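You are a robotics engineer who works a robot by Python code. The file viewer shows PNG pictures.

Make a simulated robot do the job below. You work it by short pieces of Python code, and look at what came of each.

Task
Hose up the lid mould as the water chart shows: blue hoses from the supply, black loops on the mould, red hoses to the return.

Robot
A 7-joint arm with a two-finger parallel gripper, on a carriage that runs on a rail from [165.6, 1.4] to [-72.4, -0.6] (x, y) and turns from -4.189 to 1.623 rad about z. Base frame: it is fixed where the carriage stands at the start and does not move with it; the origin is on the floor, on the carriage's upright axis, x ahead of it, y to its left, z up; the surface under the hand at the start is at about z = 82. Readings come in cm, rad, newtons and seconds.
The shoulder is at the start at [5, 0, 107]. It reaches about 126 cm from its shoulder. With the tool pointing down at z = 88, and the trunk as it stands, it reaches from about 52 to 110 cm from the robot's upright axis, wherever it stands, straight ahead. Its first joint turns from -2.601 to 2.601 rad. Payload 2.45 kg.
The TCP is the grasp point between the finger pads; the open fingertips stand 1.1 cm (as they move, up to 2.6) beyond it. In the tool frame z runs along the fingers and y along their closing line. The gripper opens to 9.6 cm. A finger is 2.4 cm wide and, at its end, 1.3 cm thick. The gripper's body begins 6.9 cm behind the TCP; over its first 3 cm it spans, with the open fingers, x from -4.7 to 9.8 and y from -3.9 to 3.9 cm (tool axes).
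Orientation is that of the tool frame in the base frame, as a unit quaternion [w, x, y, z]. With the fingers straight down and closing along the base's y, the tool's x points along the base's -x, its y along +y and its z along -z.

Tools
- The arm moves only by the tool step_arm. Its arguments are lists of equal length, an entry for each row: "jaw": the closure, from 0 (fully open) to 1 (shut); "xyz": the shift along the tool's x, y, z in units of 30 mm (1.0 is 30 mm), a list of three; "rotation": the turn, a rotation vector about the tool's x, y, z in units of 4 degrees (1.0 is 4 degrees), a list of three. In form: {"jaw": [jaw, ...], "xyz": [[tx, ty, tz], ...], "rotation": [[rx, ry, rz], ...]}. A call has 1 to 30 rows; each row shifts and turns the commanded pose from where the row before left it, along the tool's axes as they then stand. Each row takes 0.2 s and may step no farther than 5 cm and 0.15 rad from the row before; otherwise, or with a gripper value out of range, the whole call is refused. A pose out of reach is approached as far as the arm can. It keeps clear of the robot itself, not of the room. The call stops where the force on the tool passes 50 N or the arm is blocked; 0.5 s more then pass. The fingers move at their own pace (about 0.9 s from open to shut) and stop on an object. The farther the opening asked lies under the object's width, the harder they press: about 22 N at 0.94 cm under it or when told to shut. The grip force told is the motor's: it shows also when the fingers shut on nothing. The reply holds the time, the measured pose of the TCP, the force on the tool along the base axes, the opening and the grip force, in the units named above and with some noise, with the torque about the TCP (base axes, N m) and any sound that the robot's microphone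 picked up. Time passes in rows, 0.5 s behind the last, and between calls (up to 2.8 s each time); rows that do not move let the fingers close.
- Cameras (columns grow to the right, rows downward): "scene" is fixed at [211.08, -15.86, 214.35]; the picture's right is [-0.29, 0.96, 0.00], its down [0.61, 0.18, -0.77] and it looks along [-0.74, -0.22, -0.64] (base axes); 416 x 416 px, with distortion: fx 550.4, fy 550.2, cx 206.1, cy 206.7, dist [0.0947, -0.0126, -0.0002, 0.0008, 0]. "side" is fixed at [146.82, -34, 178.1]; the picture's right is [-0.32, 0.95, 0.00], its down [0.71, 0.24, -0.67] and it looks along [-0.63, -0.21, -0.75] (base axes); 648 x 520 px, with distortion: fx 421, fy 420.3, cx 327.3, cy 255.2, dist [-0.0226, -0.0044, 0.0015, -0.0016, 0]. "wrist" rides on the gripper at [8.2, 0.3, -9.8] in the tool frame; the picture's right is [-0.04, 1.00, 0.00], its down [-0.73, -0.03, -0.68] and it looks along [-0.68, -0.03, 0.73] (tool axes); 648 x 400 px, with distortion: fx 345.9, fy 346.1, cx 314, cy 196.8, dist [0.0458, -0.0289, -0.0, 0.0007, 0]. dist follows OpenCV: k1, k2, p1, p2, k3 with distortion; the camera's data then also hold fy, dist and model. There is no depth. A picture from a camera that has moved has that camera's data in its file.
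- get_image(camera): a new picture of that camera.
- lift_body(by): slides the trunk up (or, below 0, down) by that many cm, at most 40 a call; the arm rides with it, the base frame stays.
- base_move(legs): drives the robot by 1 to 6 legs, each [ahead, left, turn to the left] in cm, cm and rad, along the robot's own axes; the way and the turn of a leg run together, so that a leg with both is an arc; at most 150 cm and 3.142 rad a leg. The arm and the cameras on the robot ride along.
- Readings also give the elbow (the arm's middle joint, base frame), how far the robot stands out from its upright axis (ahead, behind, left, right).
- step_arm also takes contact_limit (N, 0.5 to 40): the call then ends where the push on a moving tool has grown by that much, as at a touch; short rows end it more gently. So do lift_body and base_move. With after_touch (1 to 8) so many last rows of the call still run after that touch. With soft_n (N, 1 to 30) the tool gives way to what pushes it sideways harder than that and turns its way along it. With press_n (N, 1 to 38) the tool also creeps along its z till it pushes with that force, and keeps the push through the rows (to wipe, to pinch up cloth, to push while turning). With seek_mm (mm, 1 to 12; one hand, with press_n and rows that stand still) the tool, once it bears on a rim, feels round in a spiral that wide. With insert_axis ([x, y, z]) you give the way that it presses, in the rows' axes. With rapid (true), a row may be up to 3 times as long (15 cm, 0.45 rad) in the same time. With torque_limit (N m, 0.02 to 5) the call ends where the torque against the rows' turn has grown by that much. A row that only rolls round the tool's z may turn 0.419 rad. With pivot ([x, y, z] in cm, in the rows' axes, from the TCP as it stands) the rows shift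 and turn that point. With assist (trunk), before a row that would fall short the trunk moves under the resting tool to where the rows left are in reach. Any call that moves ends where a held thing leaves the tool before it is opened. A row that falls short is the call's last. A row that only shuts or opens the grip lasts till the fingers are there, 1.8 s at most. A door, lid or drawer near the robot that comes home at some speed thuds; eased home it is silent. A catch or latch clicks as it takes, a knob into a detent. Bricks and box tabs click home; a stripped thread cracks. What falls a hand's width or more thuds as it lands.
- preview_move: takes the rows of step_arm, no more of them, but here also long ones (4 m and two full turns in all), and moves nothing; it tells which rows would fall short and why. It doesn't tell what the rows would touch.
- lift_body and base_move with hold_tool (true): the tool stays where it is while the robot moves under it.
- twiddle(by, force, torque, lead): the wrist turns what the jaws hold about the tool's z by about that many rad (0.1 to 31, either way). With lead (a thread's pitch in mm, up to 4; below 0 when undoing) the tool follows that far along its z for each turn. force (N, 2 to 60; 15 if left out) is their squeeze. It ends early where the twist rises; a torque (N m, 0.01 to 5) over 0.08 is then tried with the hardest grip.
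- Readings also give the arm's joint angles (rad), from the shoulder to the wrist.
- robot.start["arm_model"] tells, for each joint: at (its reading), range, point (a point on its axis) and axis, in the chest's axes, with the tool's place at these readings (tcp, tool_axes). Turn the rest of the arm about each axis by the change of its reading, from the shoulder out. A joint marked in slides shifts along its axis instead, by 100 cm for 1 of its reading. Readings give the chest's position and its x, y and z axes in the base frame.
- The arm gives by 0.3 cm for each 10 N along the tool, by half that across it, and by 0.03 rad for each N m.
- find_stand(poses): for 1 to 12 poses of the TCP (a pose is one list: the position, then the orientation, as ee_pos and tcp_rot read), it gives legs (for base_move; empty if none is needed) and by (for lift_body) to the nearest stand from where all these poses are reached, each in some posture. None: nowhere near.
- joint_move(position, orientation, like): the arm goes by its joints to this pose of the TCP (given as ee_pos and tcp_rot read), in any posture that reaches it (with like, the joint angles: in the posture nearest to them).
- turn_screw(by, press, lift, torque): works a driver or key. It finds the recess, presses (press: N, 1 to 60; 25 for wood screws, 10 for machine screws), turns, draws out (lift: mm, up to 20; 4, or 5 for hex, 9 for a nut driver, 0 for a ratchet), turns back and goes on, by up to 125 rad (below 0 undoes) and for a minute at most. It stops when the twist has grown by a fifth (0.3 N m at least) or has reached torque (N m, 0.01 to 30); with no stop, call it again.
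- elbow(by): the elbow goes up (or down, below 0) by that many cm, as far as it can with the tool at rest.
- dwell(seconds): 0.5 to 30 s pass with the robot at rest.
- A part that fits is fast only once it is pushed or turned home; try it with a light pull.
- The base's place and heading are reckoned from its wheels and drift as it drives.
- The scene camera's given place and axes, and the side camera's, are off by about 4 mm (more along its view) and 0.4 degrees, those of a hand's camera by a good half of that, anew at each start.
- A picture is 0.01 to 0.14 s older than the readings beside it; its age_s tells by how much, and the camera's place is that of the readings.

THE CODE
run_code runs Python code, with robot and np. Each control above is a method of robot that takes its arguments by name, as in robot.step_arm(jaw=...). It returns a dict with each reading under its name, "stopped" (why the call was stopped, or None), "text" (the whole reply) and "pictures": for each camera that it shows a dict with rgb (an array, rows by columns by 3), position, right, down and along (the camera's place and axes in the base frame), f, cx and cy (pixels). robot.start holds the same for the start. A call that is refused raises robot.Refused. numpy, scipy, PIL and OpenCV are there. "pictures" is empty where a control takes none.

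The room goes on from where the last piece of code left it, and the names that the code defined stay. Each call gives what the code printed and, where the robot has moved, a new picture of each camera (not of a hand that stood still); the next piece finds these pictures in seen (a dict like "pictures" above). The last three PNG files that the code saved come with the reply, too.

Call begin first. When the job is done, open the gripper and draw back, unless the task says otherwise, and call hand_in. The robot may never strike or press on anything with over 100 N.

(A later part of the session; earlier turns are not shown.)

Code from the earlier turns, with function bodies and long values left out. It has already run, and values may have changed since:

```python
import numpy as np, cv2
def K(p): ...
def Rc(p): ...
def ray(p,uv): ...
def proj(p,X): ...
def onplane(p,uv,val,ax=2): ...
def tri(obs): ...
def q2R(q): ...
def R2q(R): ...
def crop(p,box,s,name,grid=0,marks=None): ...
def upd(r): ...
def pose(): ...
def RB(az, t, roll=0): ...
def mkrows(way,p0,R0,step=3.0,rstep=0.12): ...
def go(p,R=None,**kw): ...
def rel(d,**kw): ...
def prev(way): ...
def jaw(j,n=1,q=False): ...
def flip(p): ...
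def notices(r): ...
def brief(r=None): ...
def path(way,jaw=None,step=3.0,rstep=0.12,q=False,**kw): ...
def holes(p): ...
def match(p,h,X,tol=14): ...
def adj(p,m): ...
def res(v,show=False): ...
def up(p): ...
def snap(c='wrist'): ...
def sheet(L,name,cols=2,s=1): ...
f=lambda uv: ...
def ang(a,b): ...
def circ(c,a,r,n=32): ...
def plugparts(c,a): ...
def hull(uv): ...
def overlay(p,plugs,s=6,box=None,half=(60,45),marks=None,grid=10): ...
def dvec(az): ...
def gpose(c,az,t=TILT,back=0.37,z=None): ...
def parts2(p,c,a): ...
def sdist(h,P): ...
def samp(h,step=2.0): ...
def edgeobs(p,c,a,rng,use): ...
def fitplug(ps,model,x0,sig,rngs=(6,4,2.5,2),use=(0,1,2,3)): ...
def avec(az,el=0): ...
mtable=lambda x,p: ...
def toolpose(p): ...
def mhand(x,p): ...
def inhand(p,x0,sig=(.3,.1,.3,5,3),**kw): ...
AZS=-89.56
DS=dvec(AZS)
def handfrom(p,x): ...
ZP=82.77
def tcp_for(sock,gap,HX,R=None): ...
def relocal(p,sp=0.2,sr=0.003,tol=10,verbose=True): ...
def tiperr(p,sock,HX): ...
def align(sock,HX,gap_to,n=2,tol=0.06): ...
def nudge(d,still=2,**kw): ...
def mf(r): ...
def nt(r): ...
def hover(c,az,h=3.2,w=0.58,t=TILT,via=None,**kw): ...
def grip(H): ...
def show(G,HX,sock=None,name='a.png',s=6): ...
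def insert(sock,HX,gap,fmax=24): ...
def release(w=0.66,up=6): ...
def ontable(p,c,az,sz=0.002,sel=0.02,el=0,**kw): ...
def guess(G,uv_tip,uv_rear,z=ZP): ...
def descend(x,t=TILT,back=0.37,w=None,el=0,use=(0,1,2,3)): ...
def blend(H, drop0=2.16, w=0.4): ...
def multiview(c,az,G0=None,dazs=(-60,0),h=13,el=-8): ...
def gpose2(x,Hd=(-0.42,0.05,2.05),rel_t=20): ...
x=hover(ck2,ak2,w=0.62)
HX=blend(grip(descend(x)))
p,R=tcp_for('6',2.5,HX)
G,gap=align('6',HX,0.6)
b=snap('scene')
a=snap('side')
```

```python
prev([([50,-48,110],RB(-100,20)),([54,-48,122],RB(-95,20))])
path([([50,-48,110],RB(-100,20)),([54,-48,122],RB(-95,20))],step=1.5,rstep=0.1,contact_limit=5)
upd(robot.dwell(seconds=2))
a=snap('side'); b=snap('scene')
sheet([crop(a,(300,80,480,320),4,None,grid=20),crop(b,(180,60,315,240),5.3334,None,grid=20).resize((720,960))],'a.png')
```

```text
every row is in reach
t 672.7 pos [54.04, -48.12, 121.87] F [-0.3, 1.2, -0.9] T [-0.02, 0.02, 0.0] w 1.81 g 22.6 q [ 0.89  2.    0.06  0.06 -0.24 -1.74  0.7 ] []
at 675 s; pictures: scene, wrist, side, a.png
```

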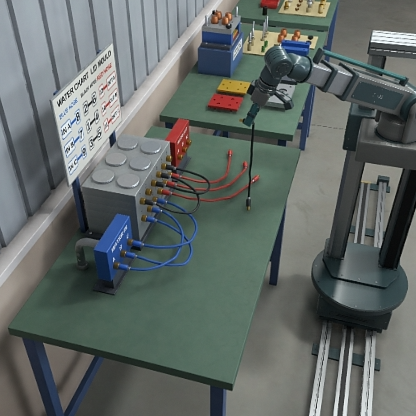

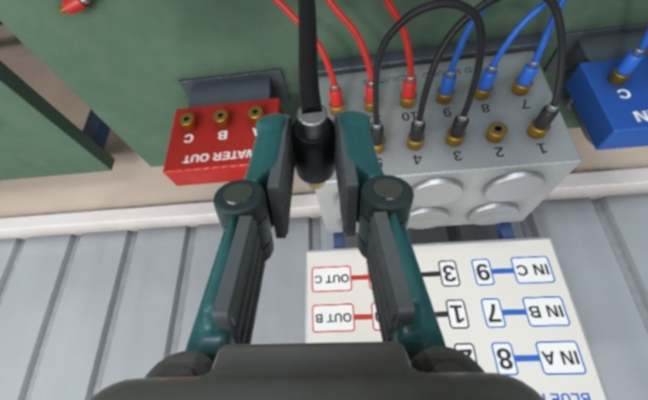

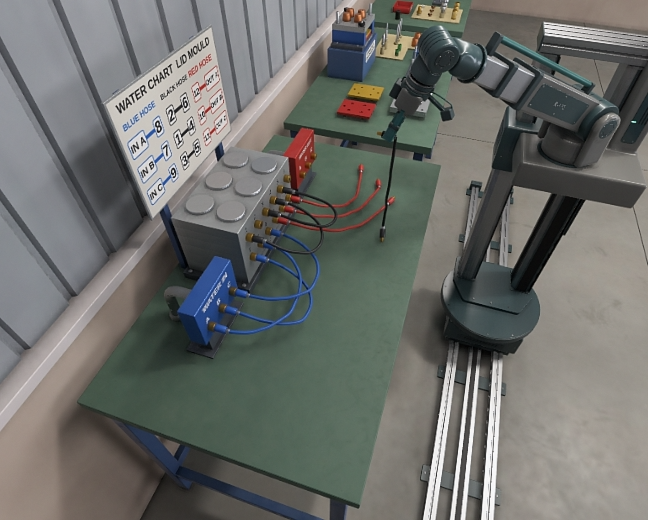

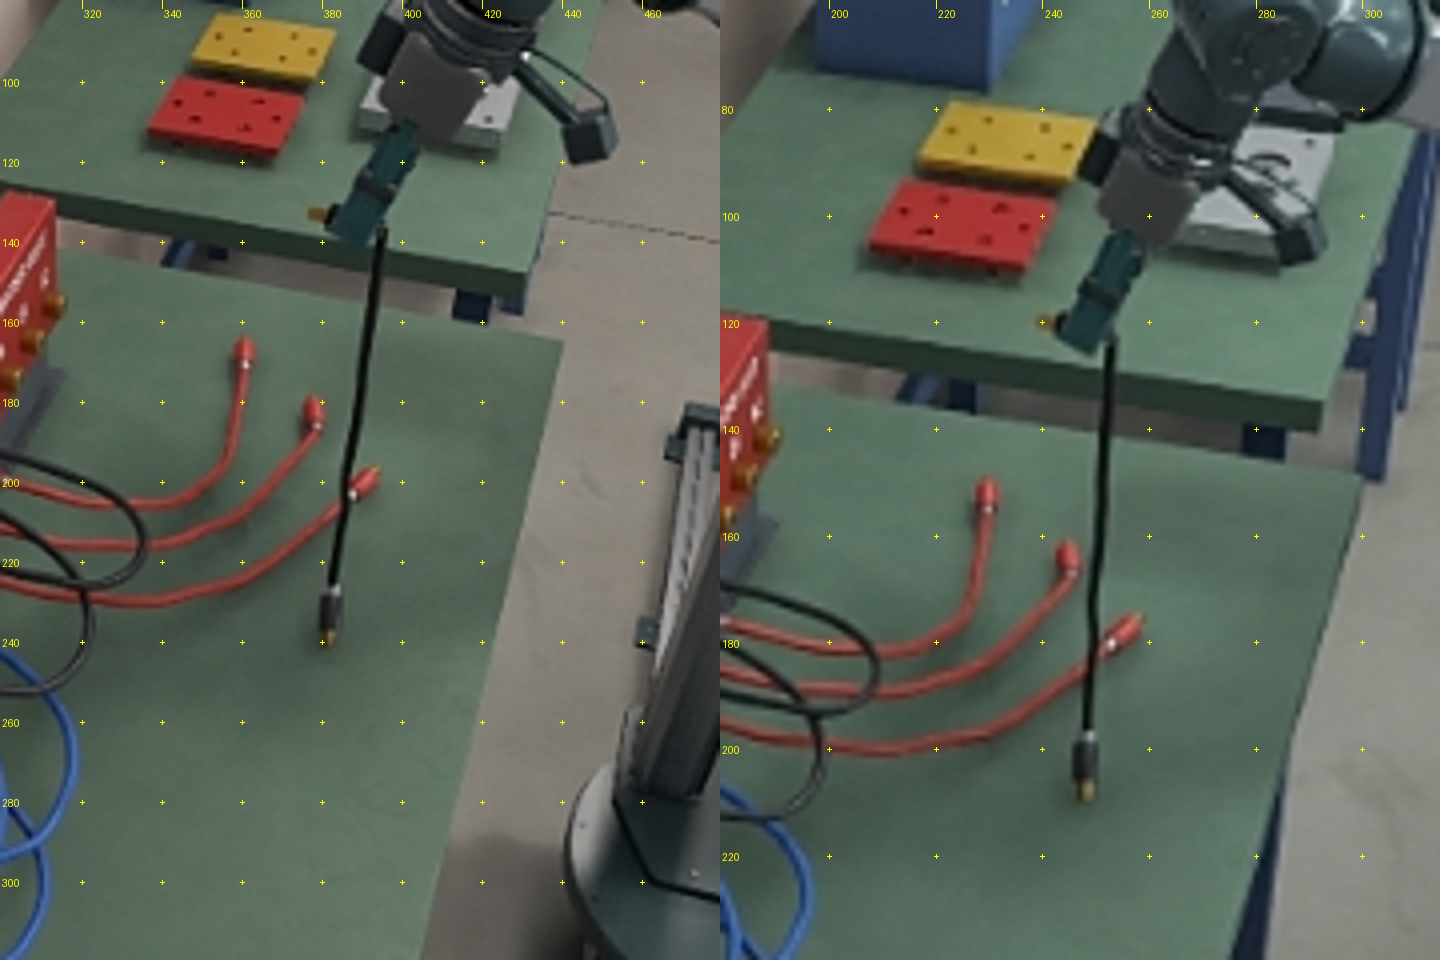

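```python
tp,e=tri([(a,(381.7,240)),(b,(248.3,209.5))]); print(tp,e)
R=RB(AZS,HX[3])
go([57.5,-42.5,121.9],R,step=0.7,q=True); upd(robot.dwell(seconds=2))
Lh=37.3
way=[([57.5-3.2*s_/30,-42.5-s_,84.0+np.sqrt(Lh**2-(s_*1.12)**2)],R) for s_ in (0,2,5,9,13,17,20,23,25.5)]
print([np.round(w[0],1).tolist() for w in way])
path(way,step=1.0)
a=snap('side'); crop(a,(250,130,450,340),5,'a.png',grid=20);
```

```text
[ 52.46 -47.34  80.62] [0. 0.]
[[57.5, -42.5, 121.3], [57.3, -44.5, 121.2], [57.0, -47.5, 120.9], [56.5, -51.5, 119.9], [56.1, -55.5, 118.3], [55.7, -59.5, 116.1], [55.4, -62.5, 113.8], [55.0, -65.5, 111.0], [54.8, -68.0, 108.0]]
t 687.7 pos [54.89, -68.0, 108.14] F [-0.2, -0.6, -0.7] T [-0.01, 0.0, 0.02] w 1.81 g 22.4 q [ 1.08  1.72  0.12  0.12 -0.16 -1.42  0.5 ] []
at 688 s; pictures: scene, wrist, side, a.png
```

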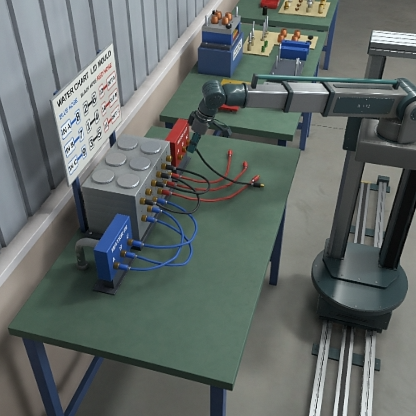

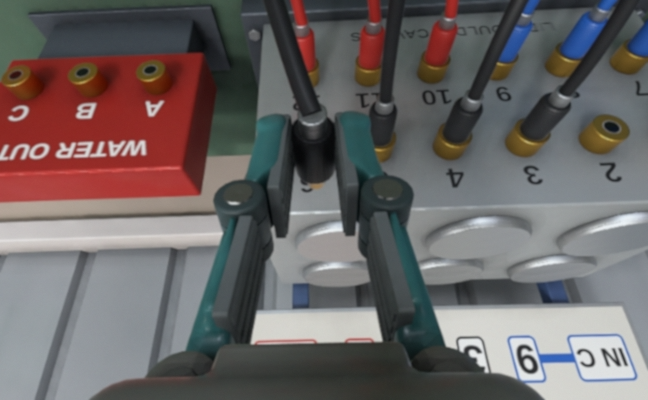

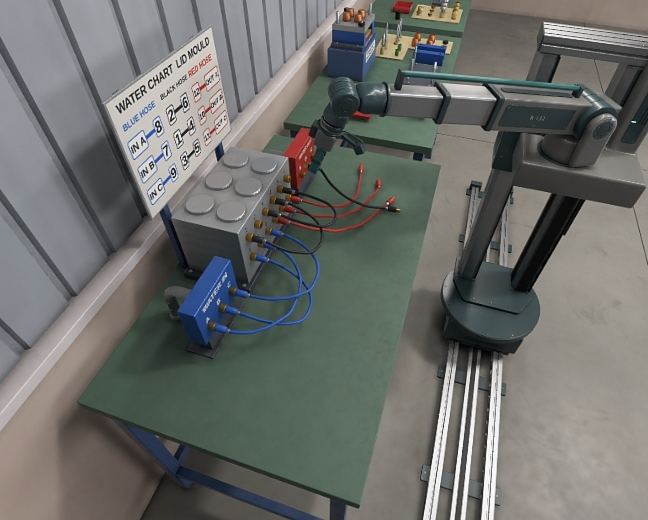

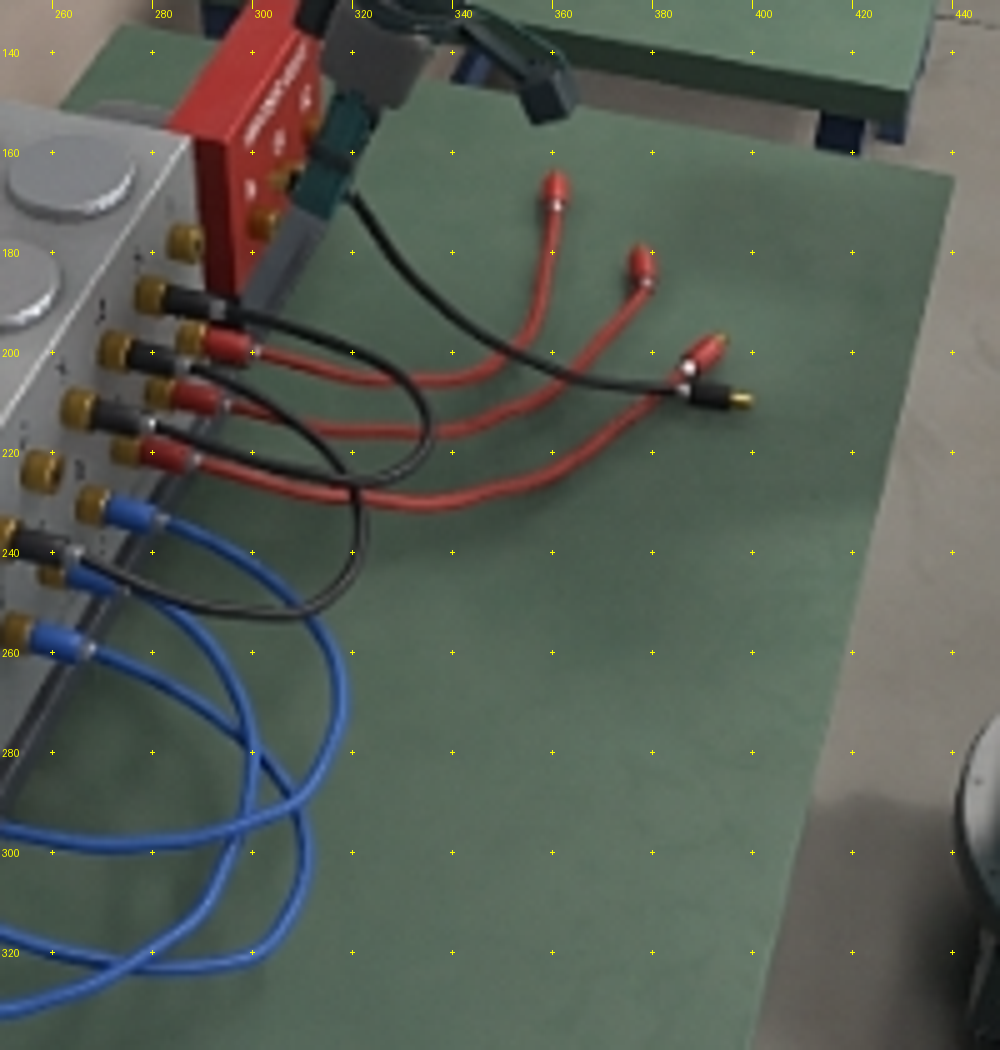

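```python
path([([52,-60,114],R),([48,-52,122],R),([50,-48,127],R),([58,-42.5,127],R)],step=1.2)
upd(robot.dwell(seconds=6))
a=snap('side'); b=snap('scene')
sheet([crop(a,(300,80,480,320),4,None,grid=20),crop(b,(180,60,315,240),5.3334,None,grid=20).resize((720,960))],'a.png')
```

```text
t 695.7 pos [57.95, -42.28, 126.87] F [-0.4, 0.7, -0.9] T [0.02, 0.0, 0.05] w 1.81 g 21.8 q [ 0.77  2.1   0.06  0.06 -0.26 -1.84  0.7 ] []
at 702 s; pictures: scene, wrist, side, a.png
```

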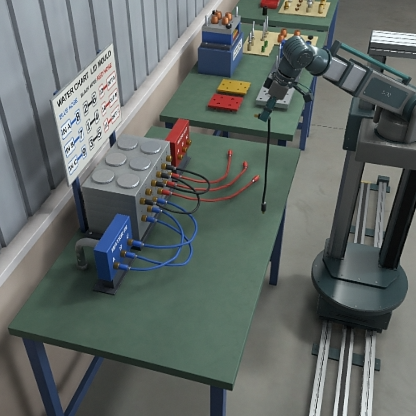

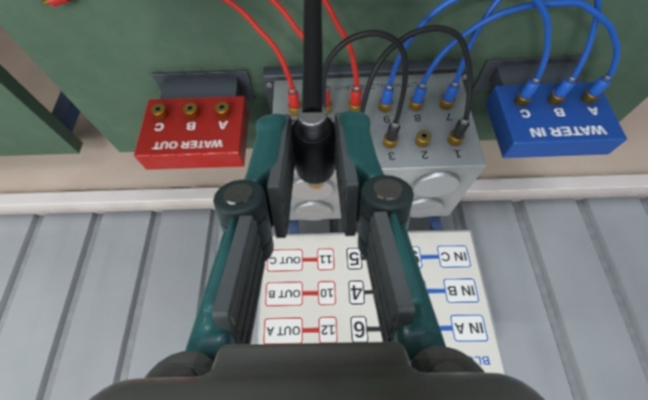

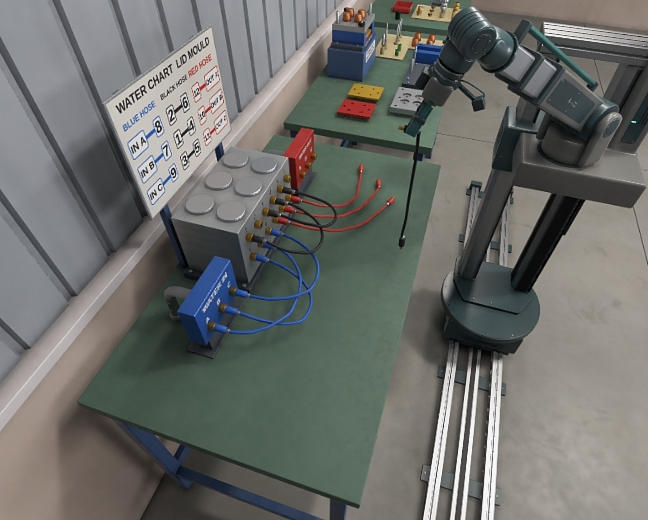

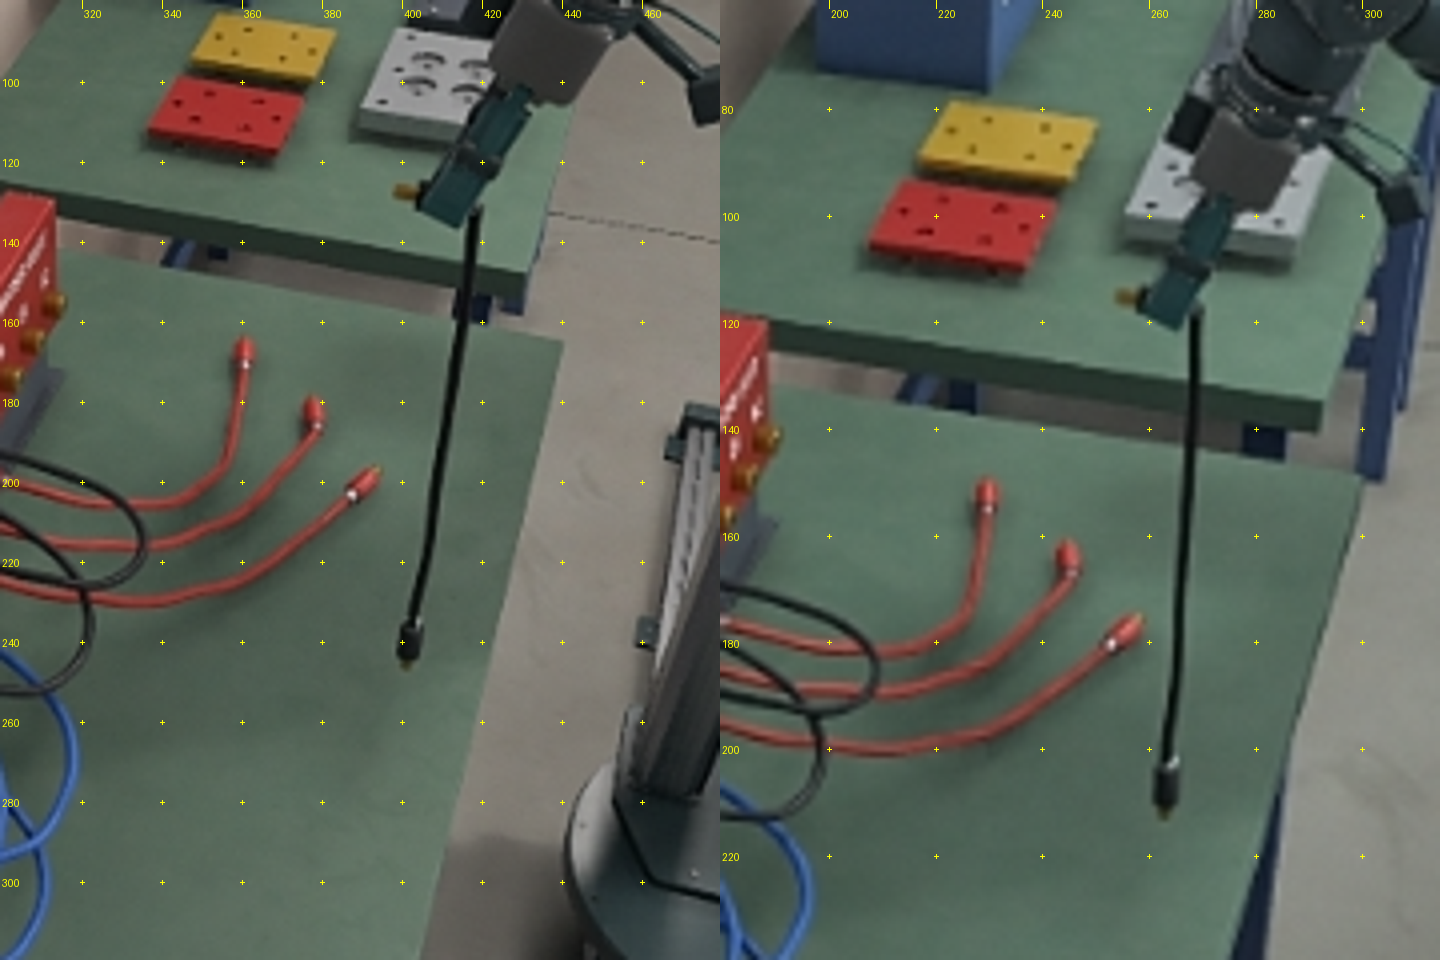

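```python
print(onplane(a,(401,246.5),58,0),onplane(b,(262.8,213),58,0))
tz=(onplane(a,(401,246.5),58,0)[2]+onplane(b,(262.8,213),58,0)[2])/2; z0=126.9-(tz-82.0); print('touch at',z0)
go([61,-42,126],R,step=0.5,q=True); upd(robot.dwell(seconds=3))
way=[([61,-42.3,z0+0.3],R),([60.5,-44.5,z0-0.5],R),([60,-48,z0-1.5],R),([59,-53,z0-3.6],R),([58,-58,z0-6.8],R)]
path(way,step=0.7)
a=snap('side'); crop(a,(250,130,450,340),5,'a.png',grid=20);
```

```text
[ 58.   -40.51  85.53] [ 58.   -40.8   84.95]
touch at 123.65881336757403
t 715.1 pos [57.84, -58.14, 116.87] F [-0.2, -0.4, 0.4] T [0.04, -0.01, 0.04] w 1.81 g 21.4 q [ 0.96  1.87  0.1   0.1  -0.2  -1.58  0.58] []
at 715 s; pictures: scene, wrist, side, a.png
```

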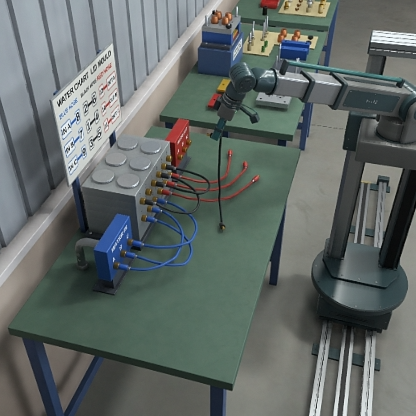

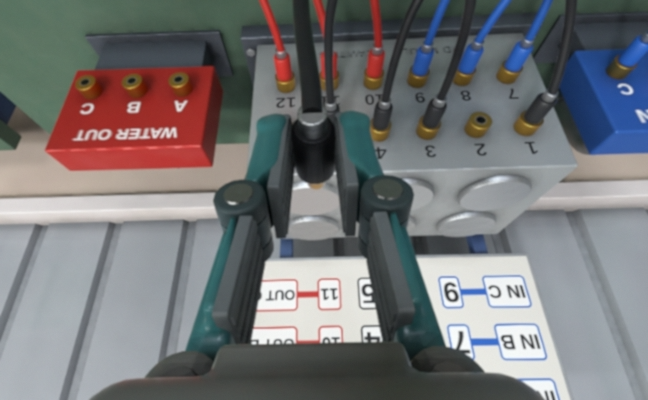

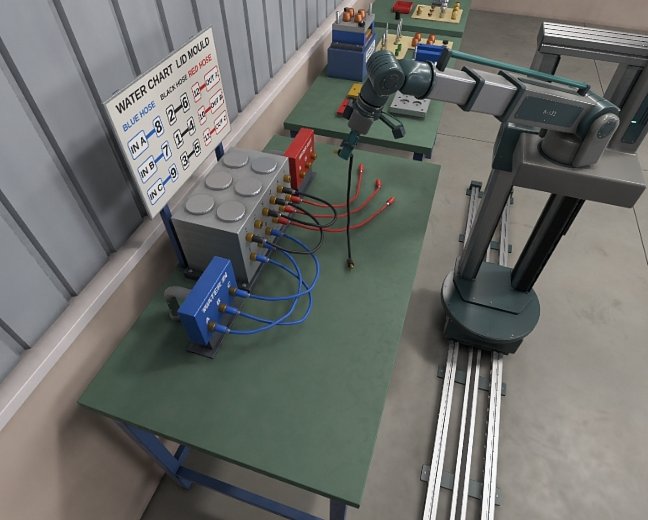

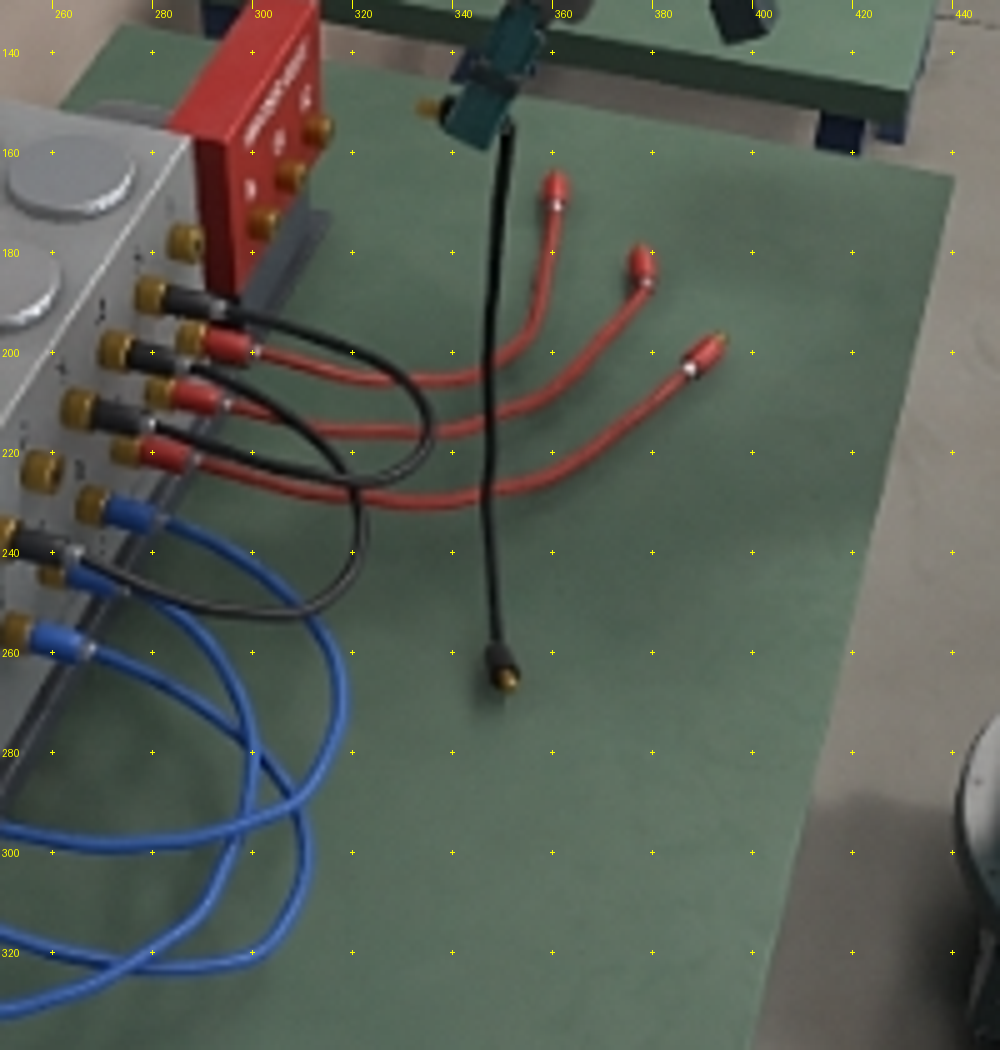

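```python
path([([58,-52,124],R),([60,-40,126],R)],step=0.8,q=True); upd(robot.dwell(seconds=5))
way=[([60,-40.3,123.6],R),([59.7,-42.5,121.5],R),([59,-46,118.7],R),([58,-50,116.3],R),([57,-55,113.5],R)]
path(way,step=0.7)
a=snap('side'); crop(a,(250,130,450,340),5,'a.png',grid=20);
```

```text
t 735.5 pos [57.06, -55.06, 113.38] F [0.3, 0.0, -1.1] T [0.02, 0.0, -0.03] w 1.81 g 22.3 q [ 0.94  1.83  0.08  0.08 -0.2  -1.55  0.61] []
at 736 s; pictures: scene, wrist, side, a.png
```

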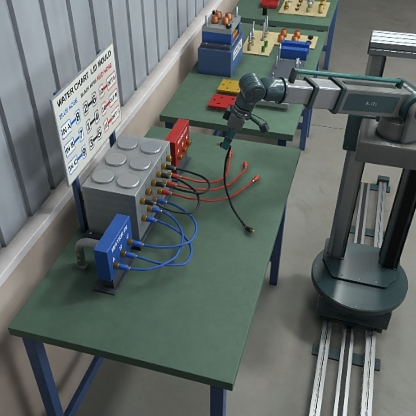

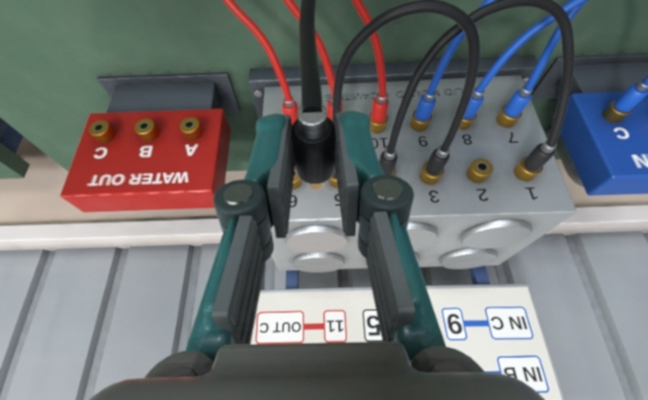

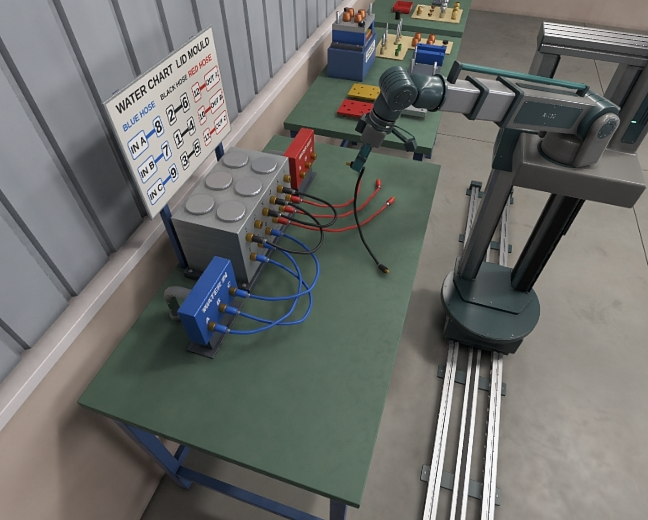

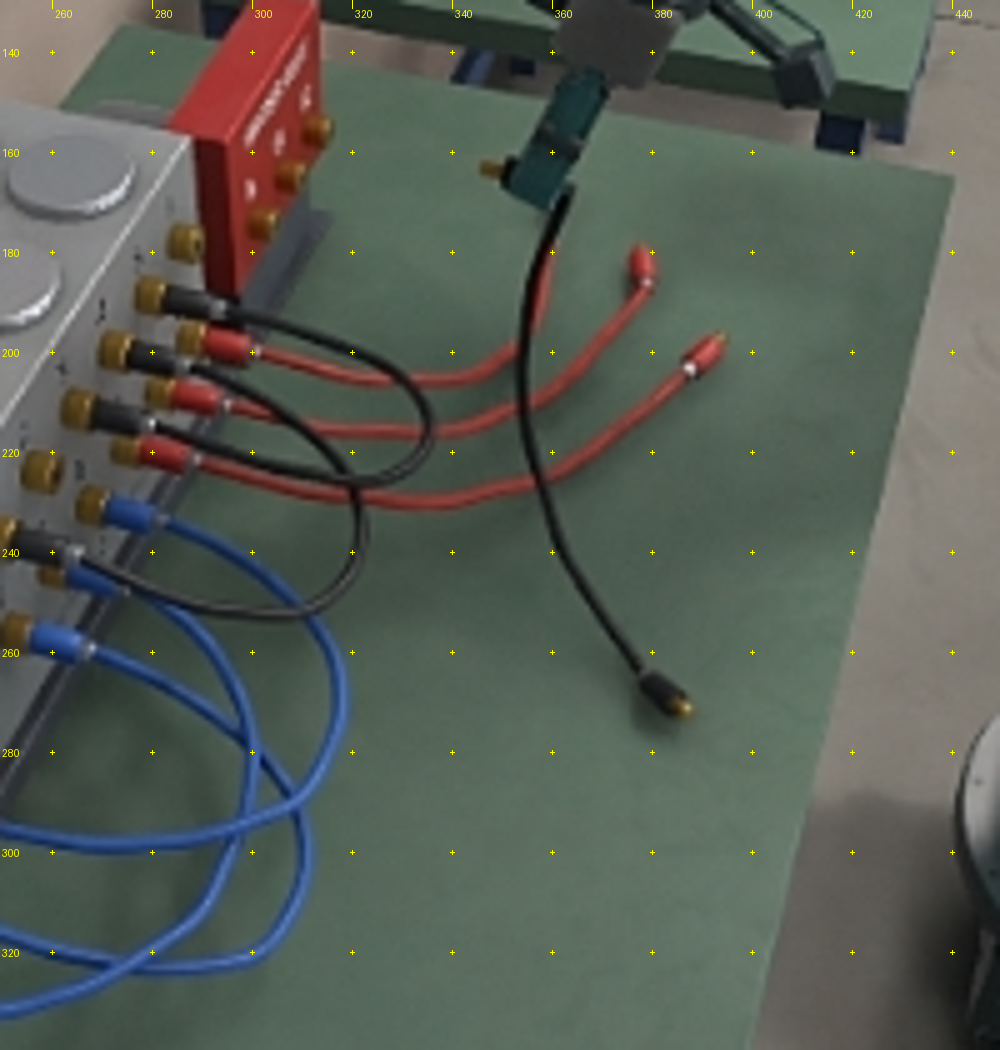

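```python
p,R=tcp_for('6',2.5,HX)
path([([54.5,-60,110],R),([53.5,-65.5,105.5],R),(p,R)],step=0.8)
G,gap=align('6',HX,0.6); show(G,HX,'6');
a=snap('side'); crop(a,(250,130,450,340),5,'b.png',grid=20);
```

```text
t 744.1 pos [54.15, -70.28, 101.56] F [0.4, -0.6, -0.1] T [-0.01, -0.01, -0.02] w 1.81 g 22.5 q [ 1.1   1.63  0.13  0.13 -0.16 -1.32  0.49] []
holes [('6', np.float64(0.94)), ('OA', np.float64(0.86)), ('OB', np.float64(0.86))] shift [-0.14 -0.1  -0.02] rot [-0.   -0.01 -0.09] res 0.06
gap 2.76 lateral [-0.02 -0.   -0.02] axis [ 0.  0. -0.]
gap 0.54 lateral [0.08 0.   0.07] axis [-0. -0.  0.]
gap 0.53 lateral [-0.02 -0.    0.05] axis [ 0. -0.  0.]
at 747 s; pictures: scene, wrist, side, a.png, b.png
```

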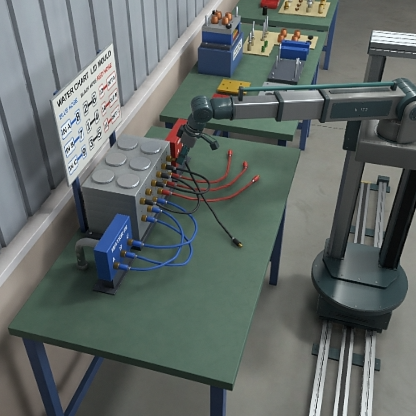

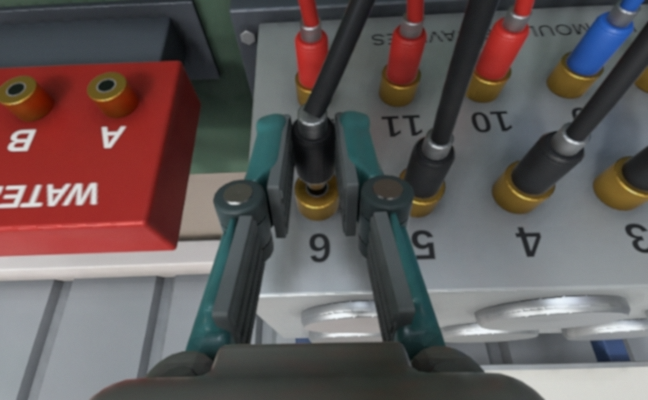

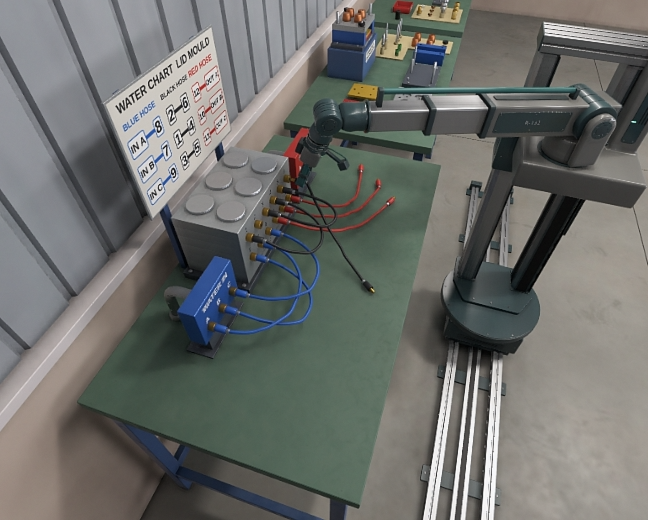

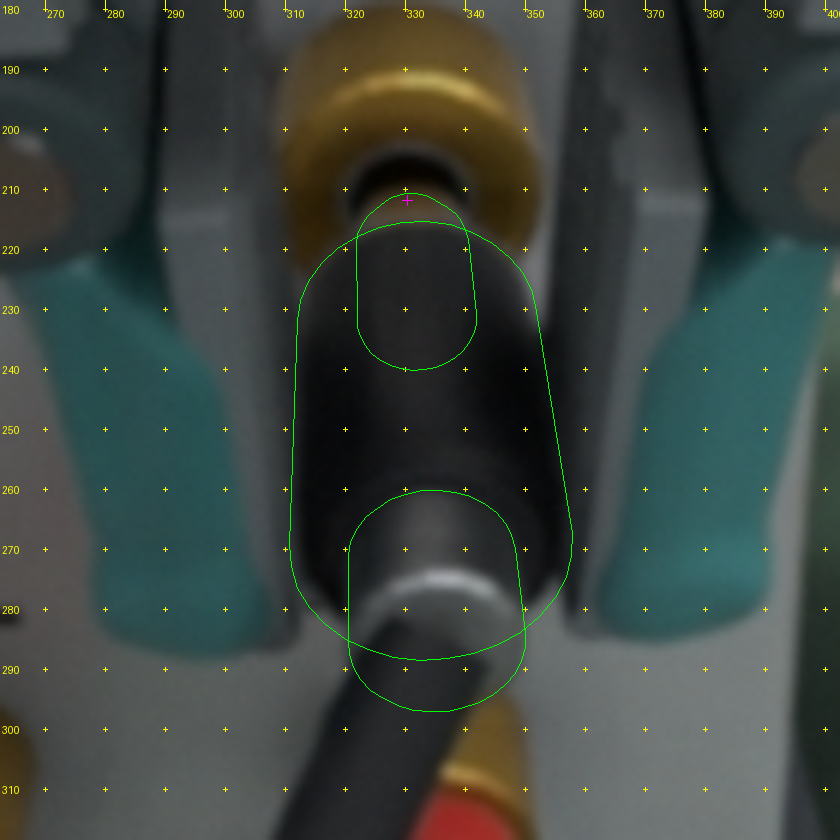

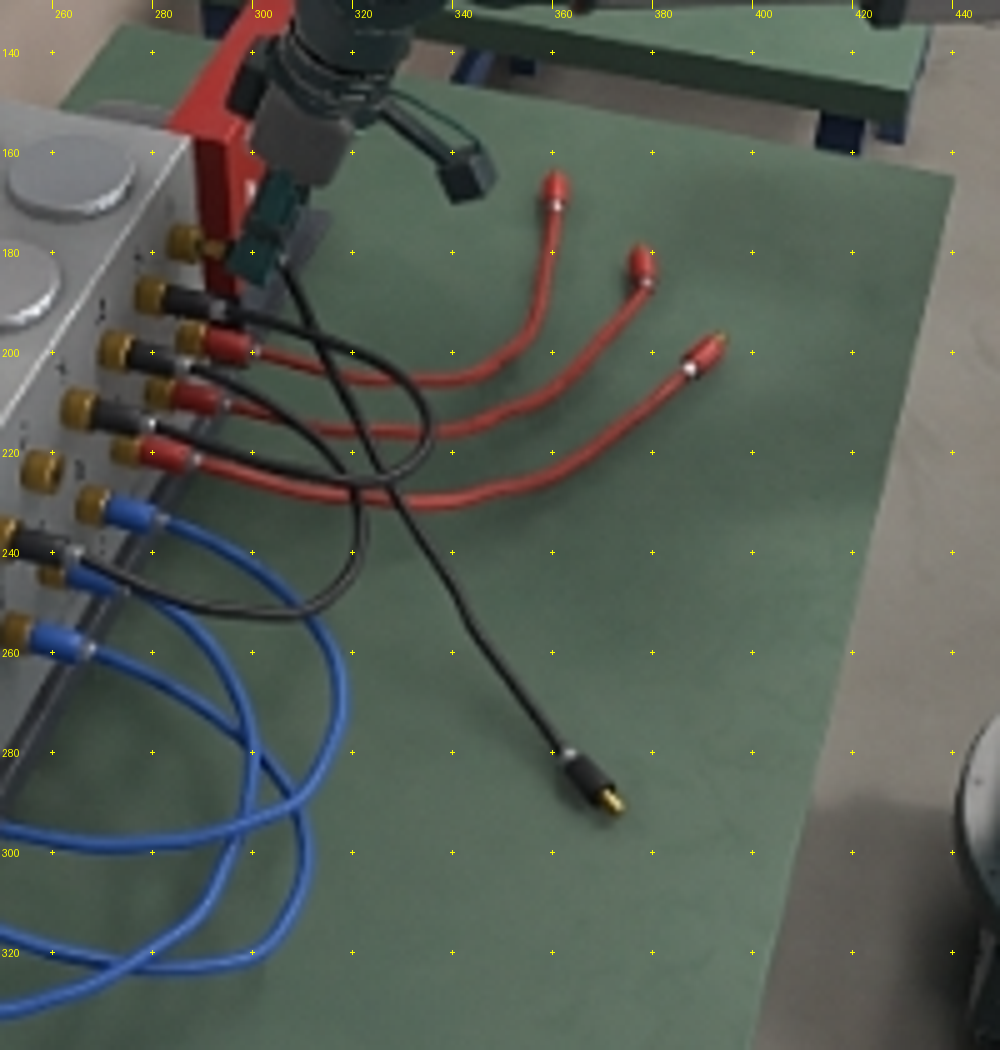

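```python
ok=insert('6',HX,gap); print(ok)
if ok:
    release()
    path([([54,-66,112],None),([66,-50,110],RB(-110,5)),([73,-46,98],RB(-130,-5))],jaw=0.3)
    G=snap(); crop(G,(0,0,648,400),2,'a.png',grid=50)
```

```text
['heard: snap']
-0.33:[0.0, 0.4, -0.3] -0.13:[-0.0, -0.5, -0.1] 0.07:[-0.0, -0.1, -0.4] 0.27:[1.9, 0.9, -0.1] 0.42:[1.2, 3.0, -0.2] 0.57:[1.3, 3.5, -0.1] 0.72:[0.7, 5.2, -0.2] 0.92:[1.1, 5.4, -0.2] 1.12:[0.8, 6.8, -0.5] 1.32:[0.1, 9.4, -0.7] 1.52:[-0.5, 11.4, -0.5] 1.72:[-0.4, 15.3, -1.2] 1.92:[-0.6, 12.1, 0.6]
gap -1.43 lateral [-0.01 -0.   -0.04] axis [-0.    0.    0.01]
pull 5.0 []
True
t 767.0 pos [54.24, -72.33, 107.16] F [0.0, -0.1, -0.3] T [-0.01, -0.01, -0.03] w 3.26 g 0.0 q [ 1.11  1.7   0.14  0.14 -0.15 -1.39  0.47] []
t 770.6 pos [73.05, -46.09, 98.01] F [0.4, -0.7, 0.9] T [-0.06, -0.01, 0.02] w 6.66 g 0.1 q [ 0.76  1.6   0.12  0.12  0.09 -1.61  1.52] []
at 771 s; pictures: scene, wrist, side, a.png
```

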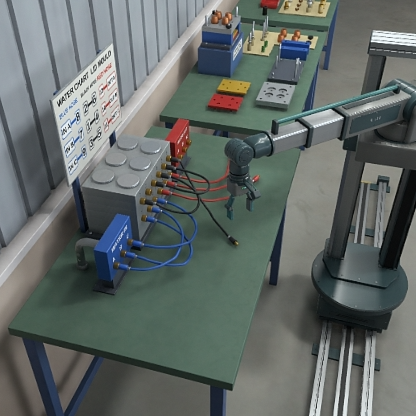

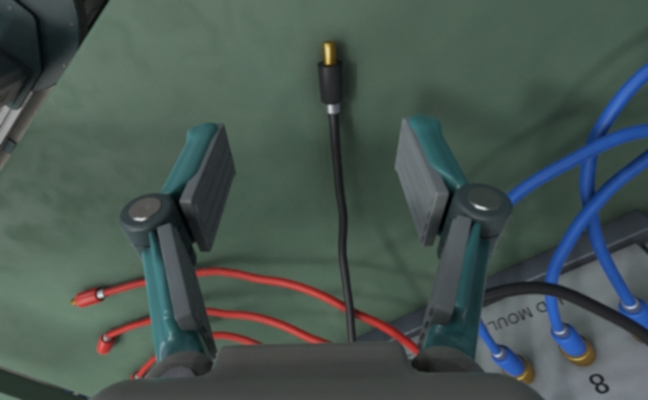

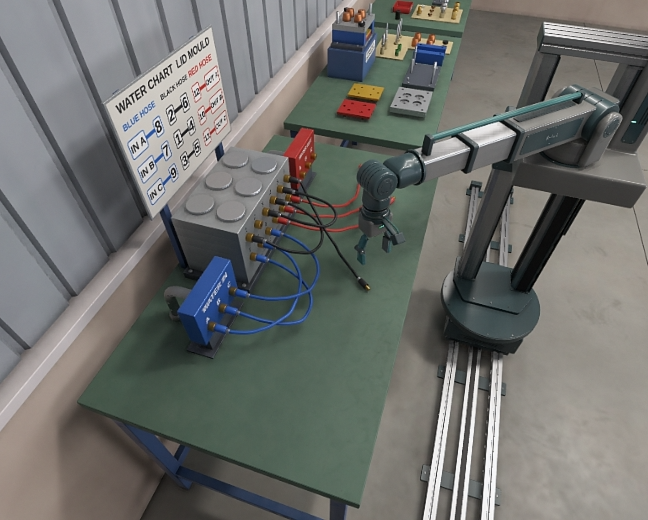

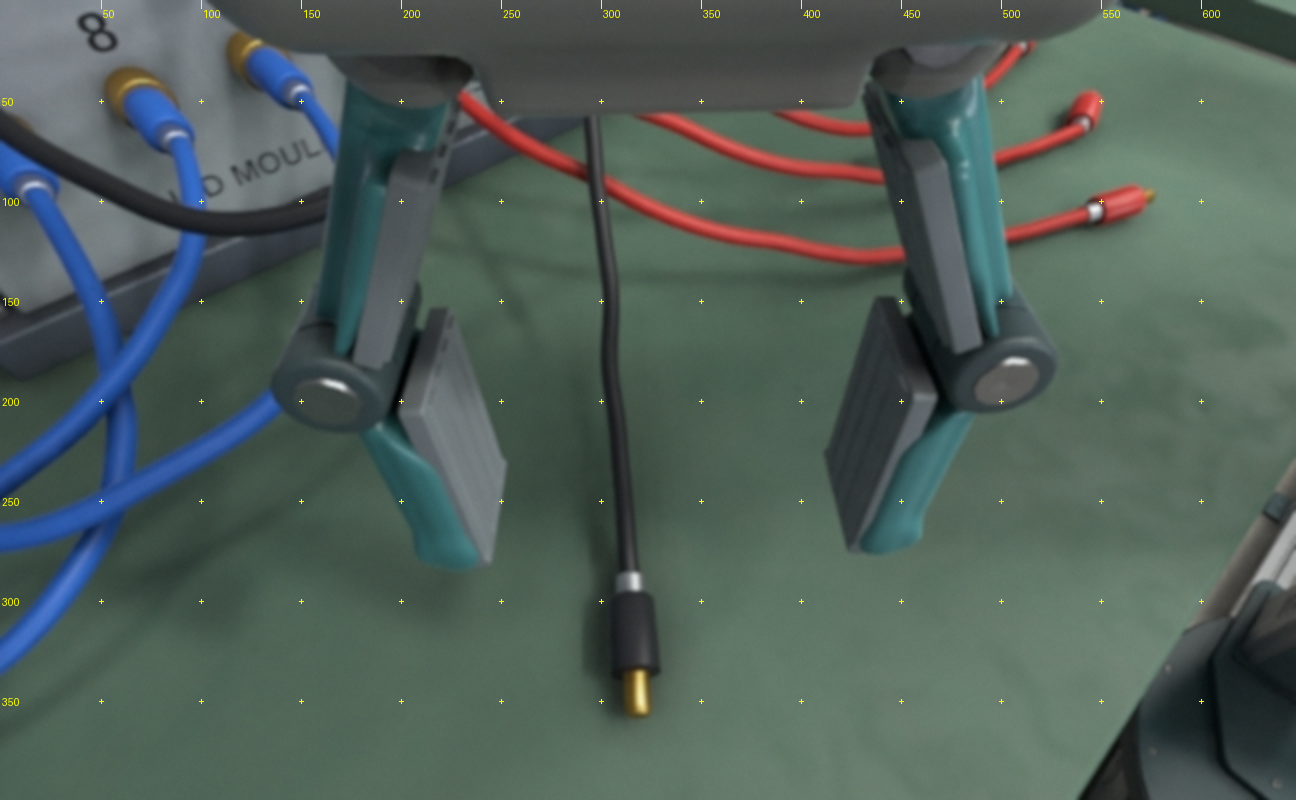

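```python
ck,ak=guess(G,(319,357),(313,285))
root=np.array([54.3,-73.3,0]); v=ck-root; rad=np.hypot(*v[:2]); th0=np.degrees(np.arctan2(v[1],v[0])); print(rad,th0)
R=RB(ak+180,0)
go([ck[0],ck[1],88],R,jaw=0.55,q=True)
r=rel([0,0,84.8-pose()[0][2]],step=0.6,contact_limit=3)
if r['stopped']: nudge([0,0,0.25])
r=jaw(1.0)
G=snap()
if 1.6<r['gripper_width']<2.0:
    way=[([ck[0],ck[1],86.5],R)]
    for th in np.linspace(th0,83,5)[1:]:
        q=root+dvec(th)*rad; q[2]=86.5; way.append((q,RB(ak+(th-th0)+180,0)))
    path(way,step=1.0,rstep=0.08)
    r=rel([0,0,-1.8],step=0.4,contact_limit=3)
    jaw(0.55); rel([0,0,10],step=1.5,q=True)
    G=snap(); crop(G,(0,0,648,400),2,'a.png',grid=50)
```

```text
guess [ 72.8  -48.3   82.77] 54.3 len 5.27
31.106792436387135 53.49724505348045
t 773.5 pos [72.68, -48.11, 85.0] F [0.0, 0.2, -0.3] T [0.0, -0.03, -0.01] w 4.3 g 0.0 q [ 0.76  1.42  0.13  0.13  0.   -1.41  1.44] []
t 774.5 pos [72.67, -48.12, 84.99] F [-1.3, 0.5, -0.1] T [0.01, 0.02, 0.04] w 1.75 g 21.7 q [ 0.76  1.42  0.13  0.13  0.   -1.41  1.44] ['mean force: [-0.05, 0.01, -0.04]']
t 779.4 pos [58.13, -42.65, 86.39] F [0.1, 0.1, -0.9] T [-0.02, 0.02, 0.02] w 1.75 g 21.9 q [ 0.87  1.4   0.06  0.06 -0.   -1.4   0.82] []
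t 781.2 pos [58.2, -42.66, 84.91] F [0.2, 0.2, 0.9] T [-0.01, -0.02, 0.02] w 1.75 g 22.0 q [ 0.87  1.38  0.06  0.06 -0.   -1.38  0.82] ["stopped in row 5: the force on the tool changed by as much as was asked; the commanded pose now lies on the row's line, as far along as the tool got"]
t 782.0 pos [58.27, -42.52, 84.99] F [0.4, -0.6, 0.1] T [0.0, -0.01, -0.01] w 4.36 g 0.1 q [ 0.86  1.38  0.06  0.06 -0.   -1.38  0.82] ['mean force: [-0.15, 0.02, 0.31]']
at 784 s; pictures: scene, wrist, side, a.png
```

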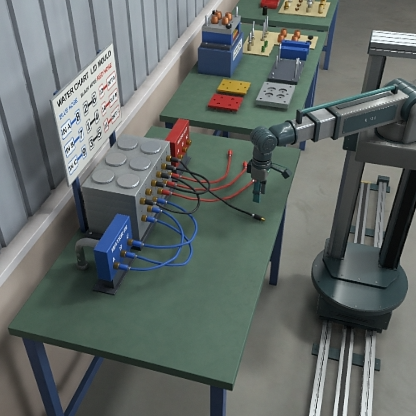

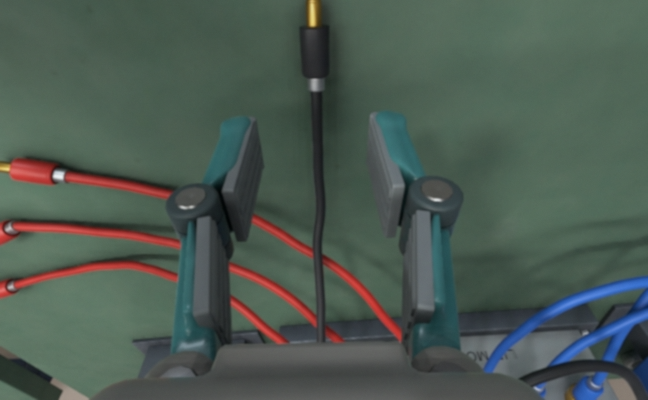

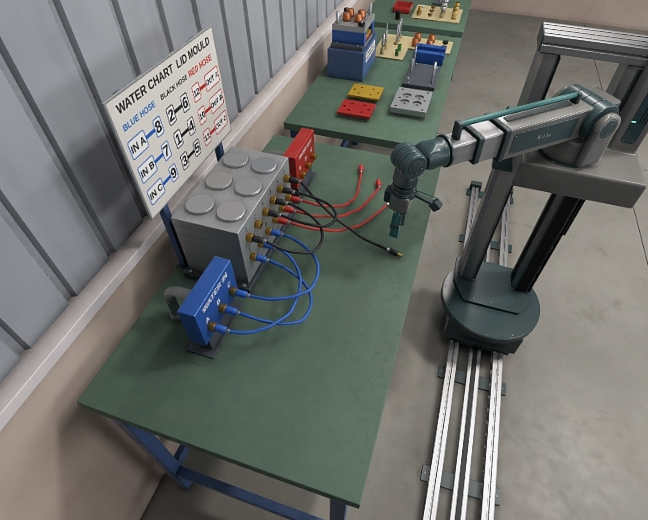

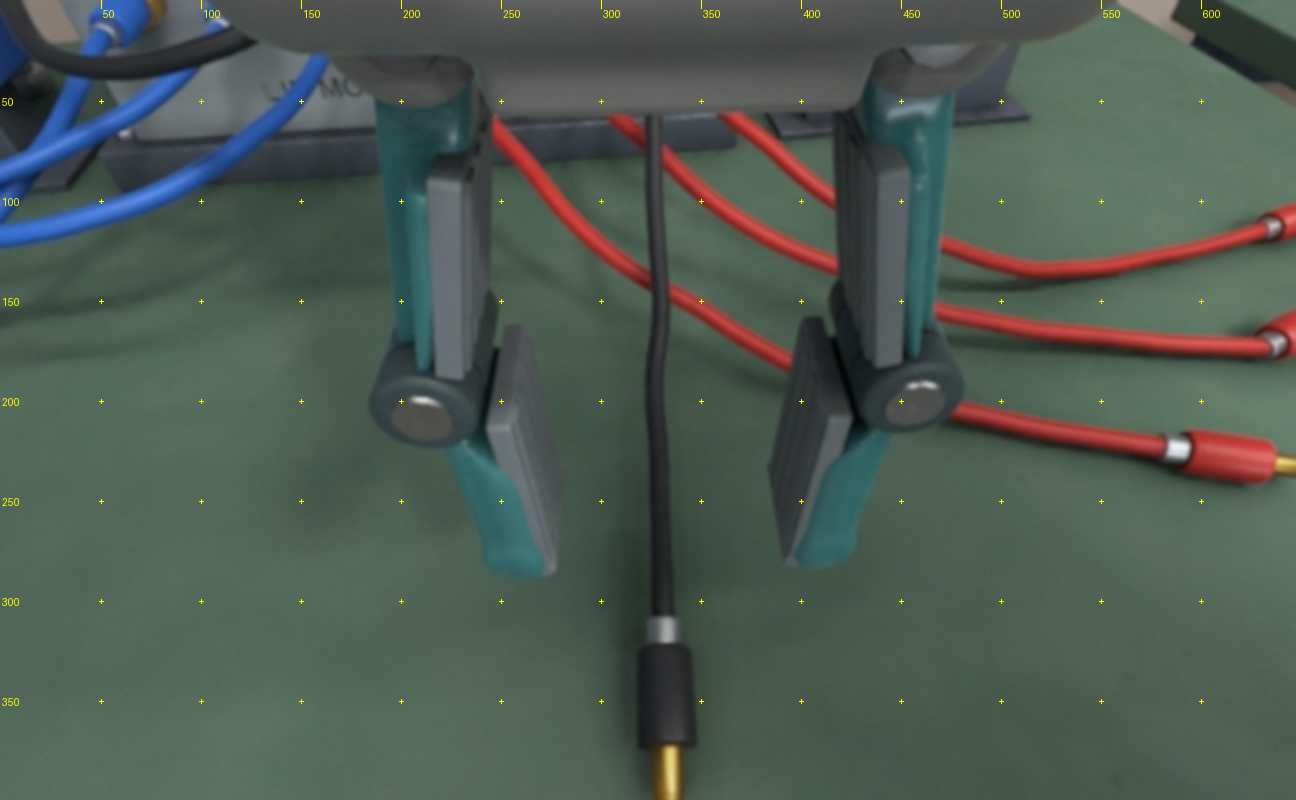

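```python
ck=onplane(G,(332,346),ZP+0.1); print(ck)
G0=G
path([([58,-43,100],RB(-40,0))],q=True)
xk,L=multiview(ck,83,G0,dazs=(-90,-35),el=0)
```

```text
[ 58.41 -42.65  82.87]
multi [ 58.37 -42.39  82.36  84.52  -8.18] err 0.27 [60, 82, 103]
at 791 s; pictures: scene, wrist, side, a.png
```

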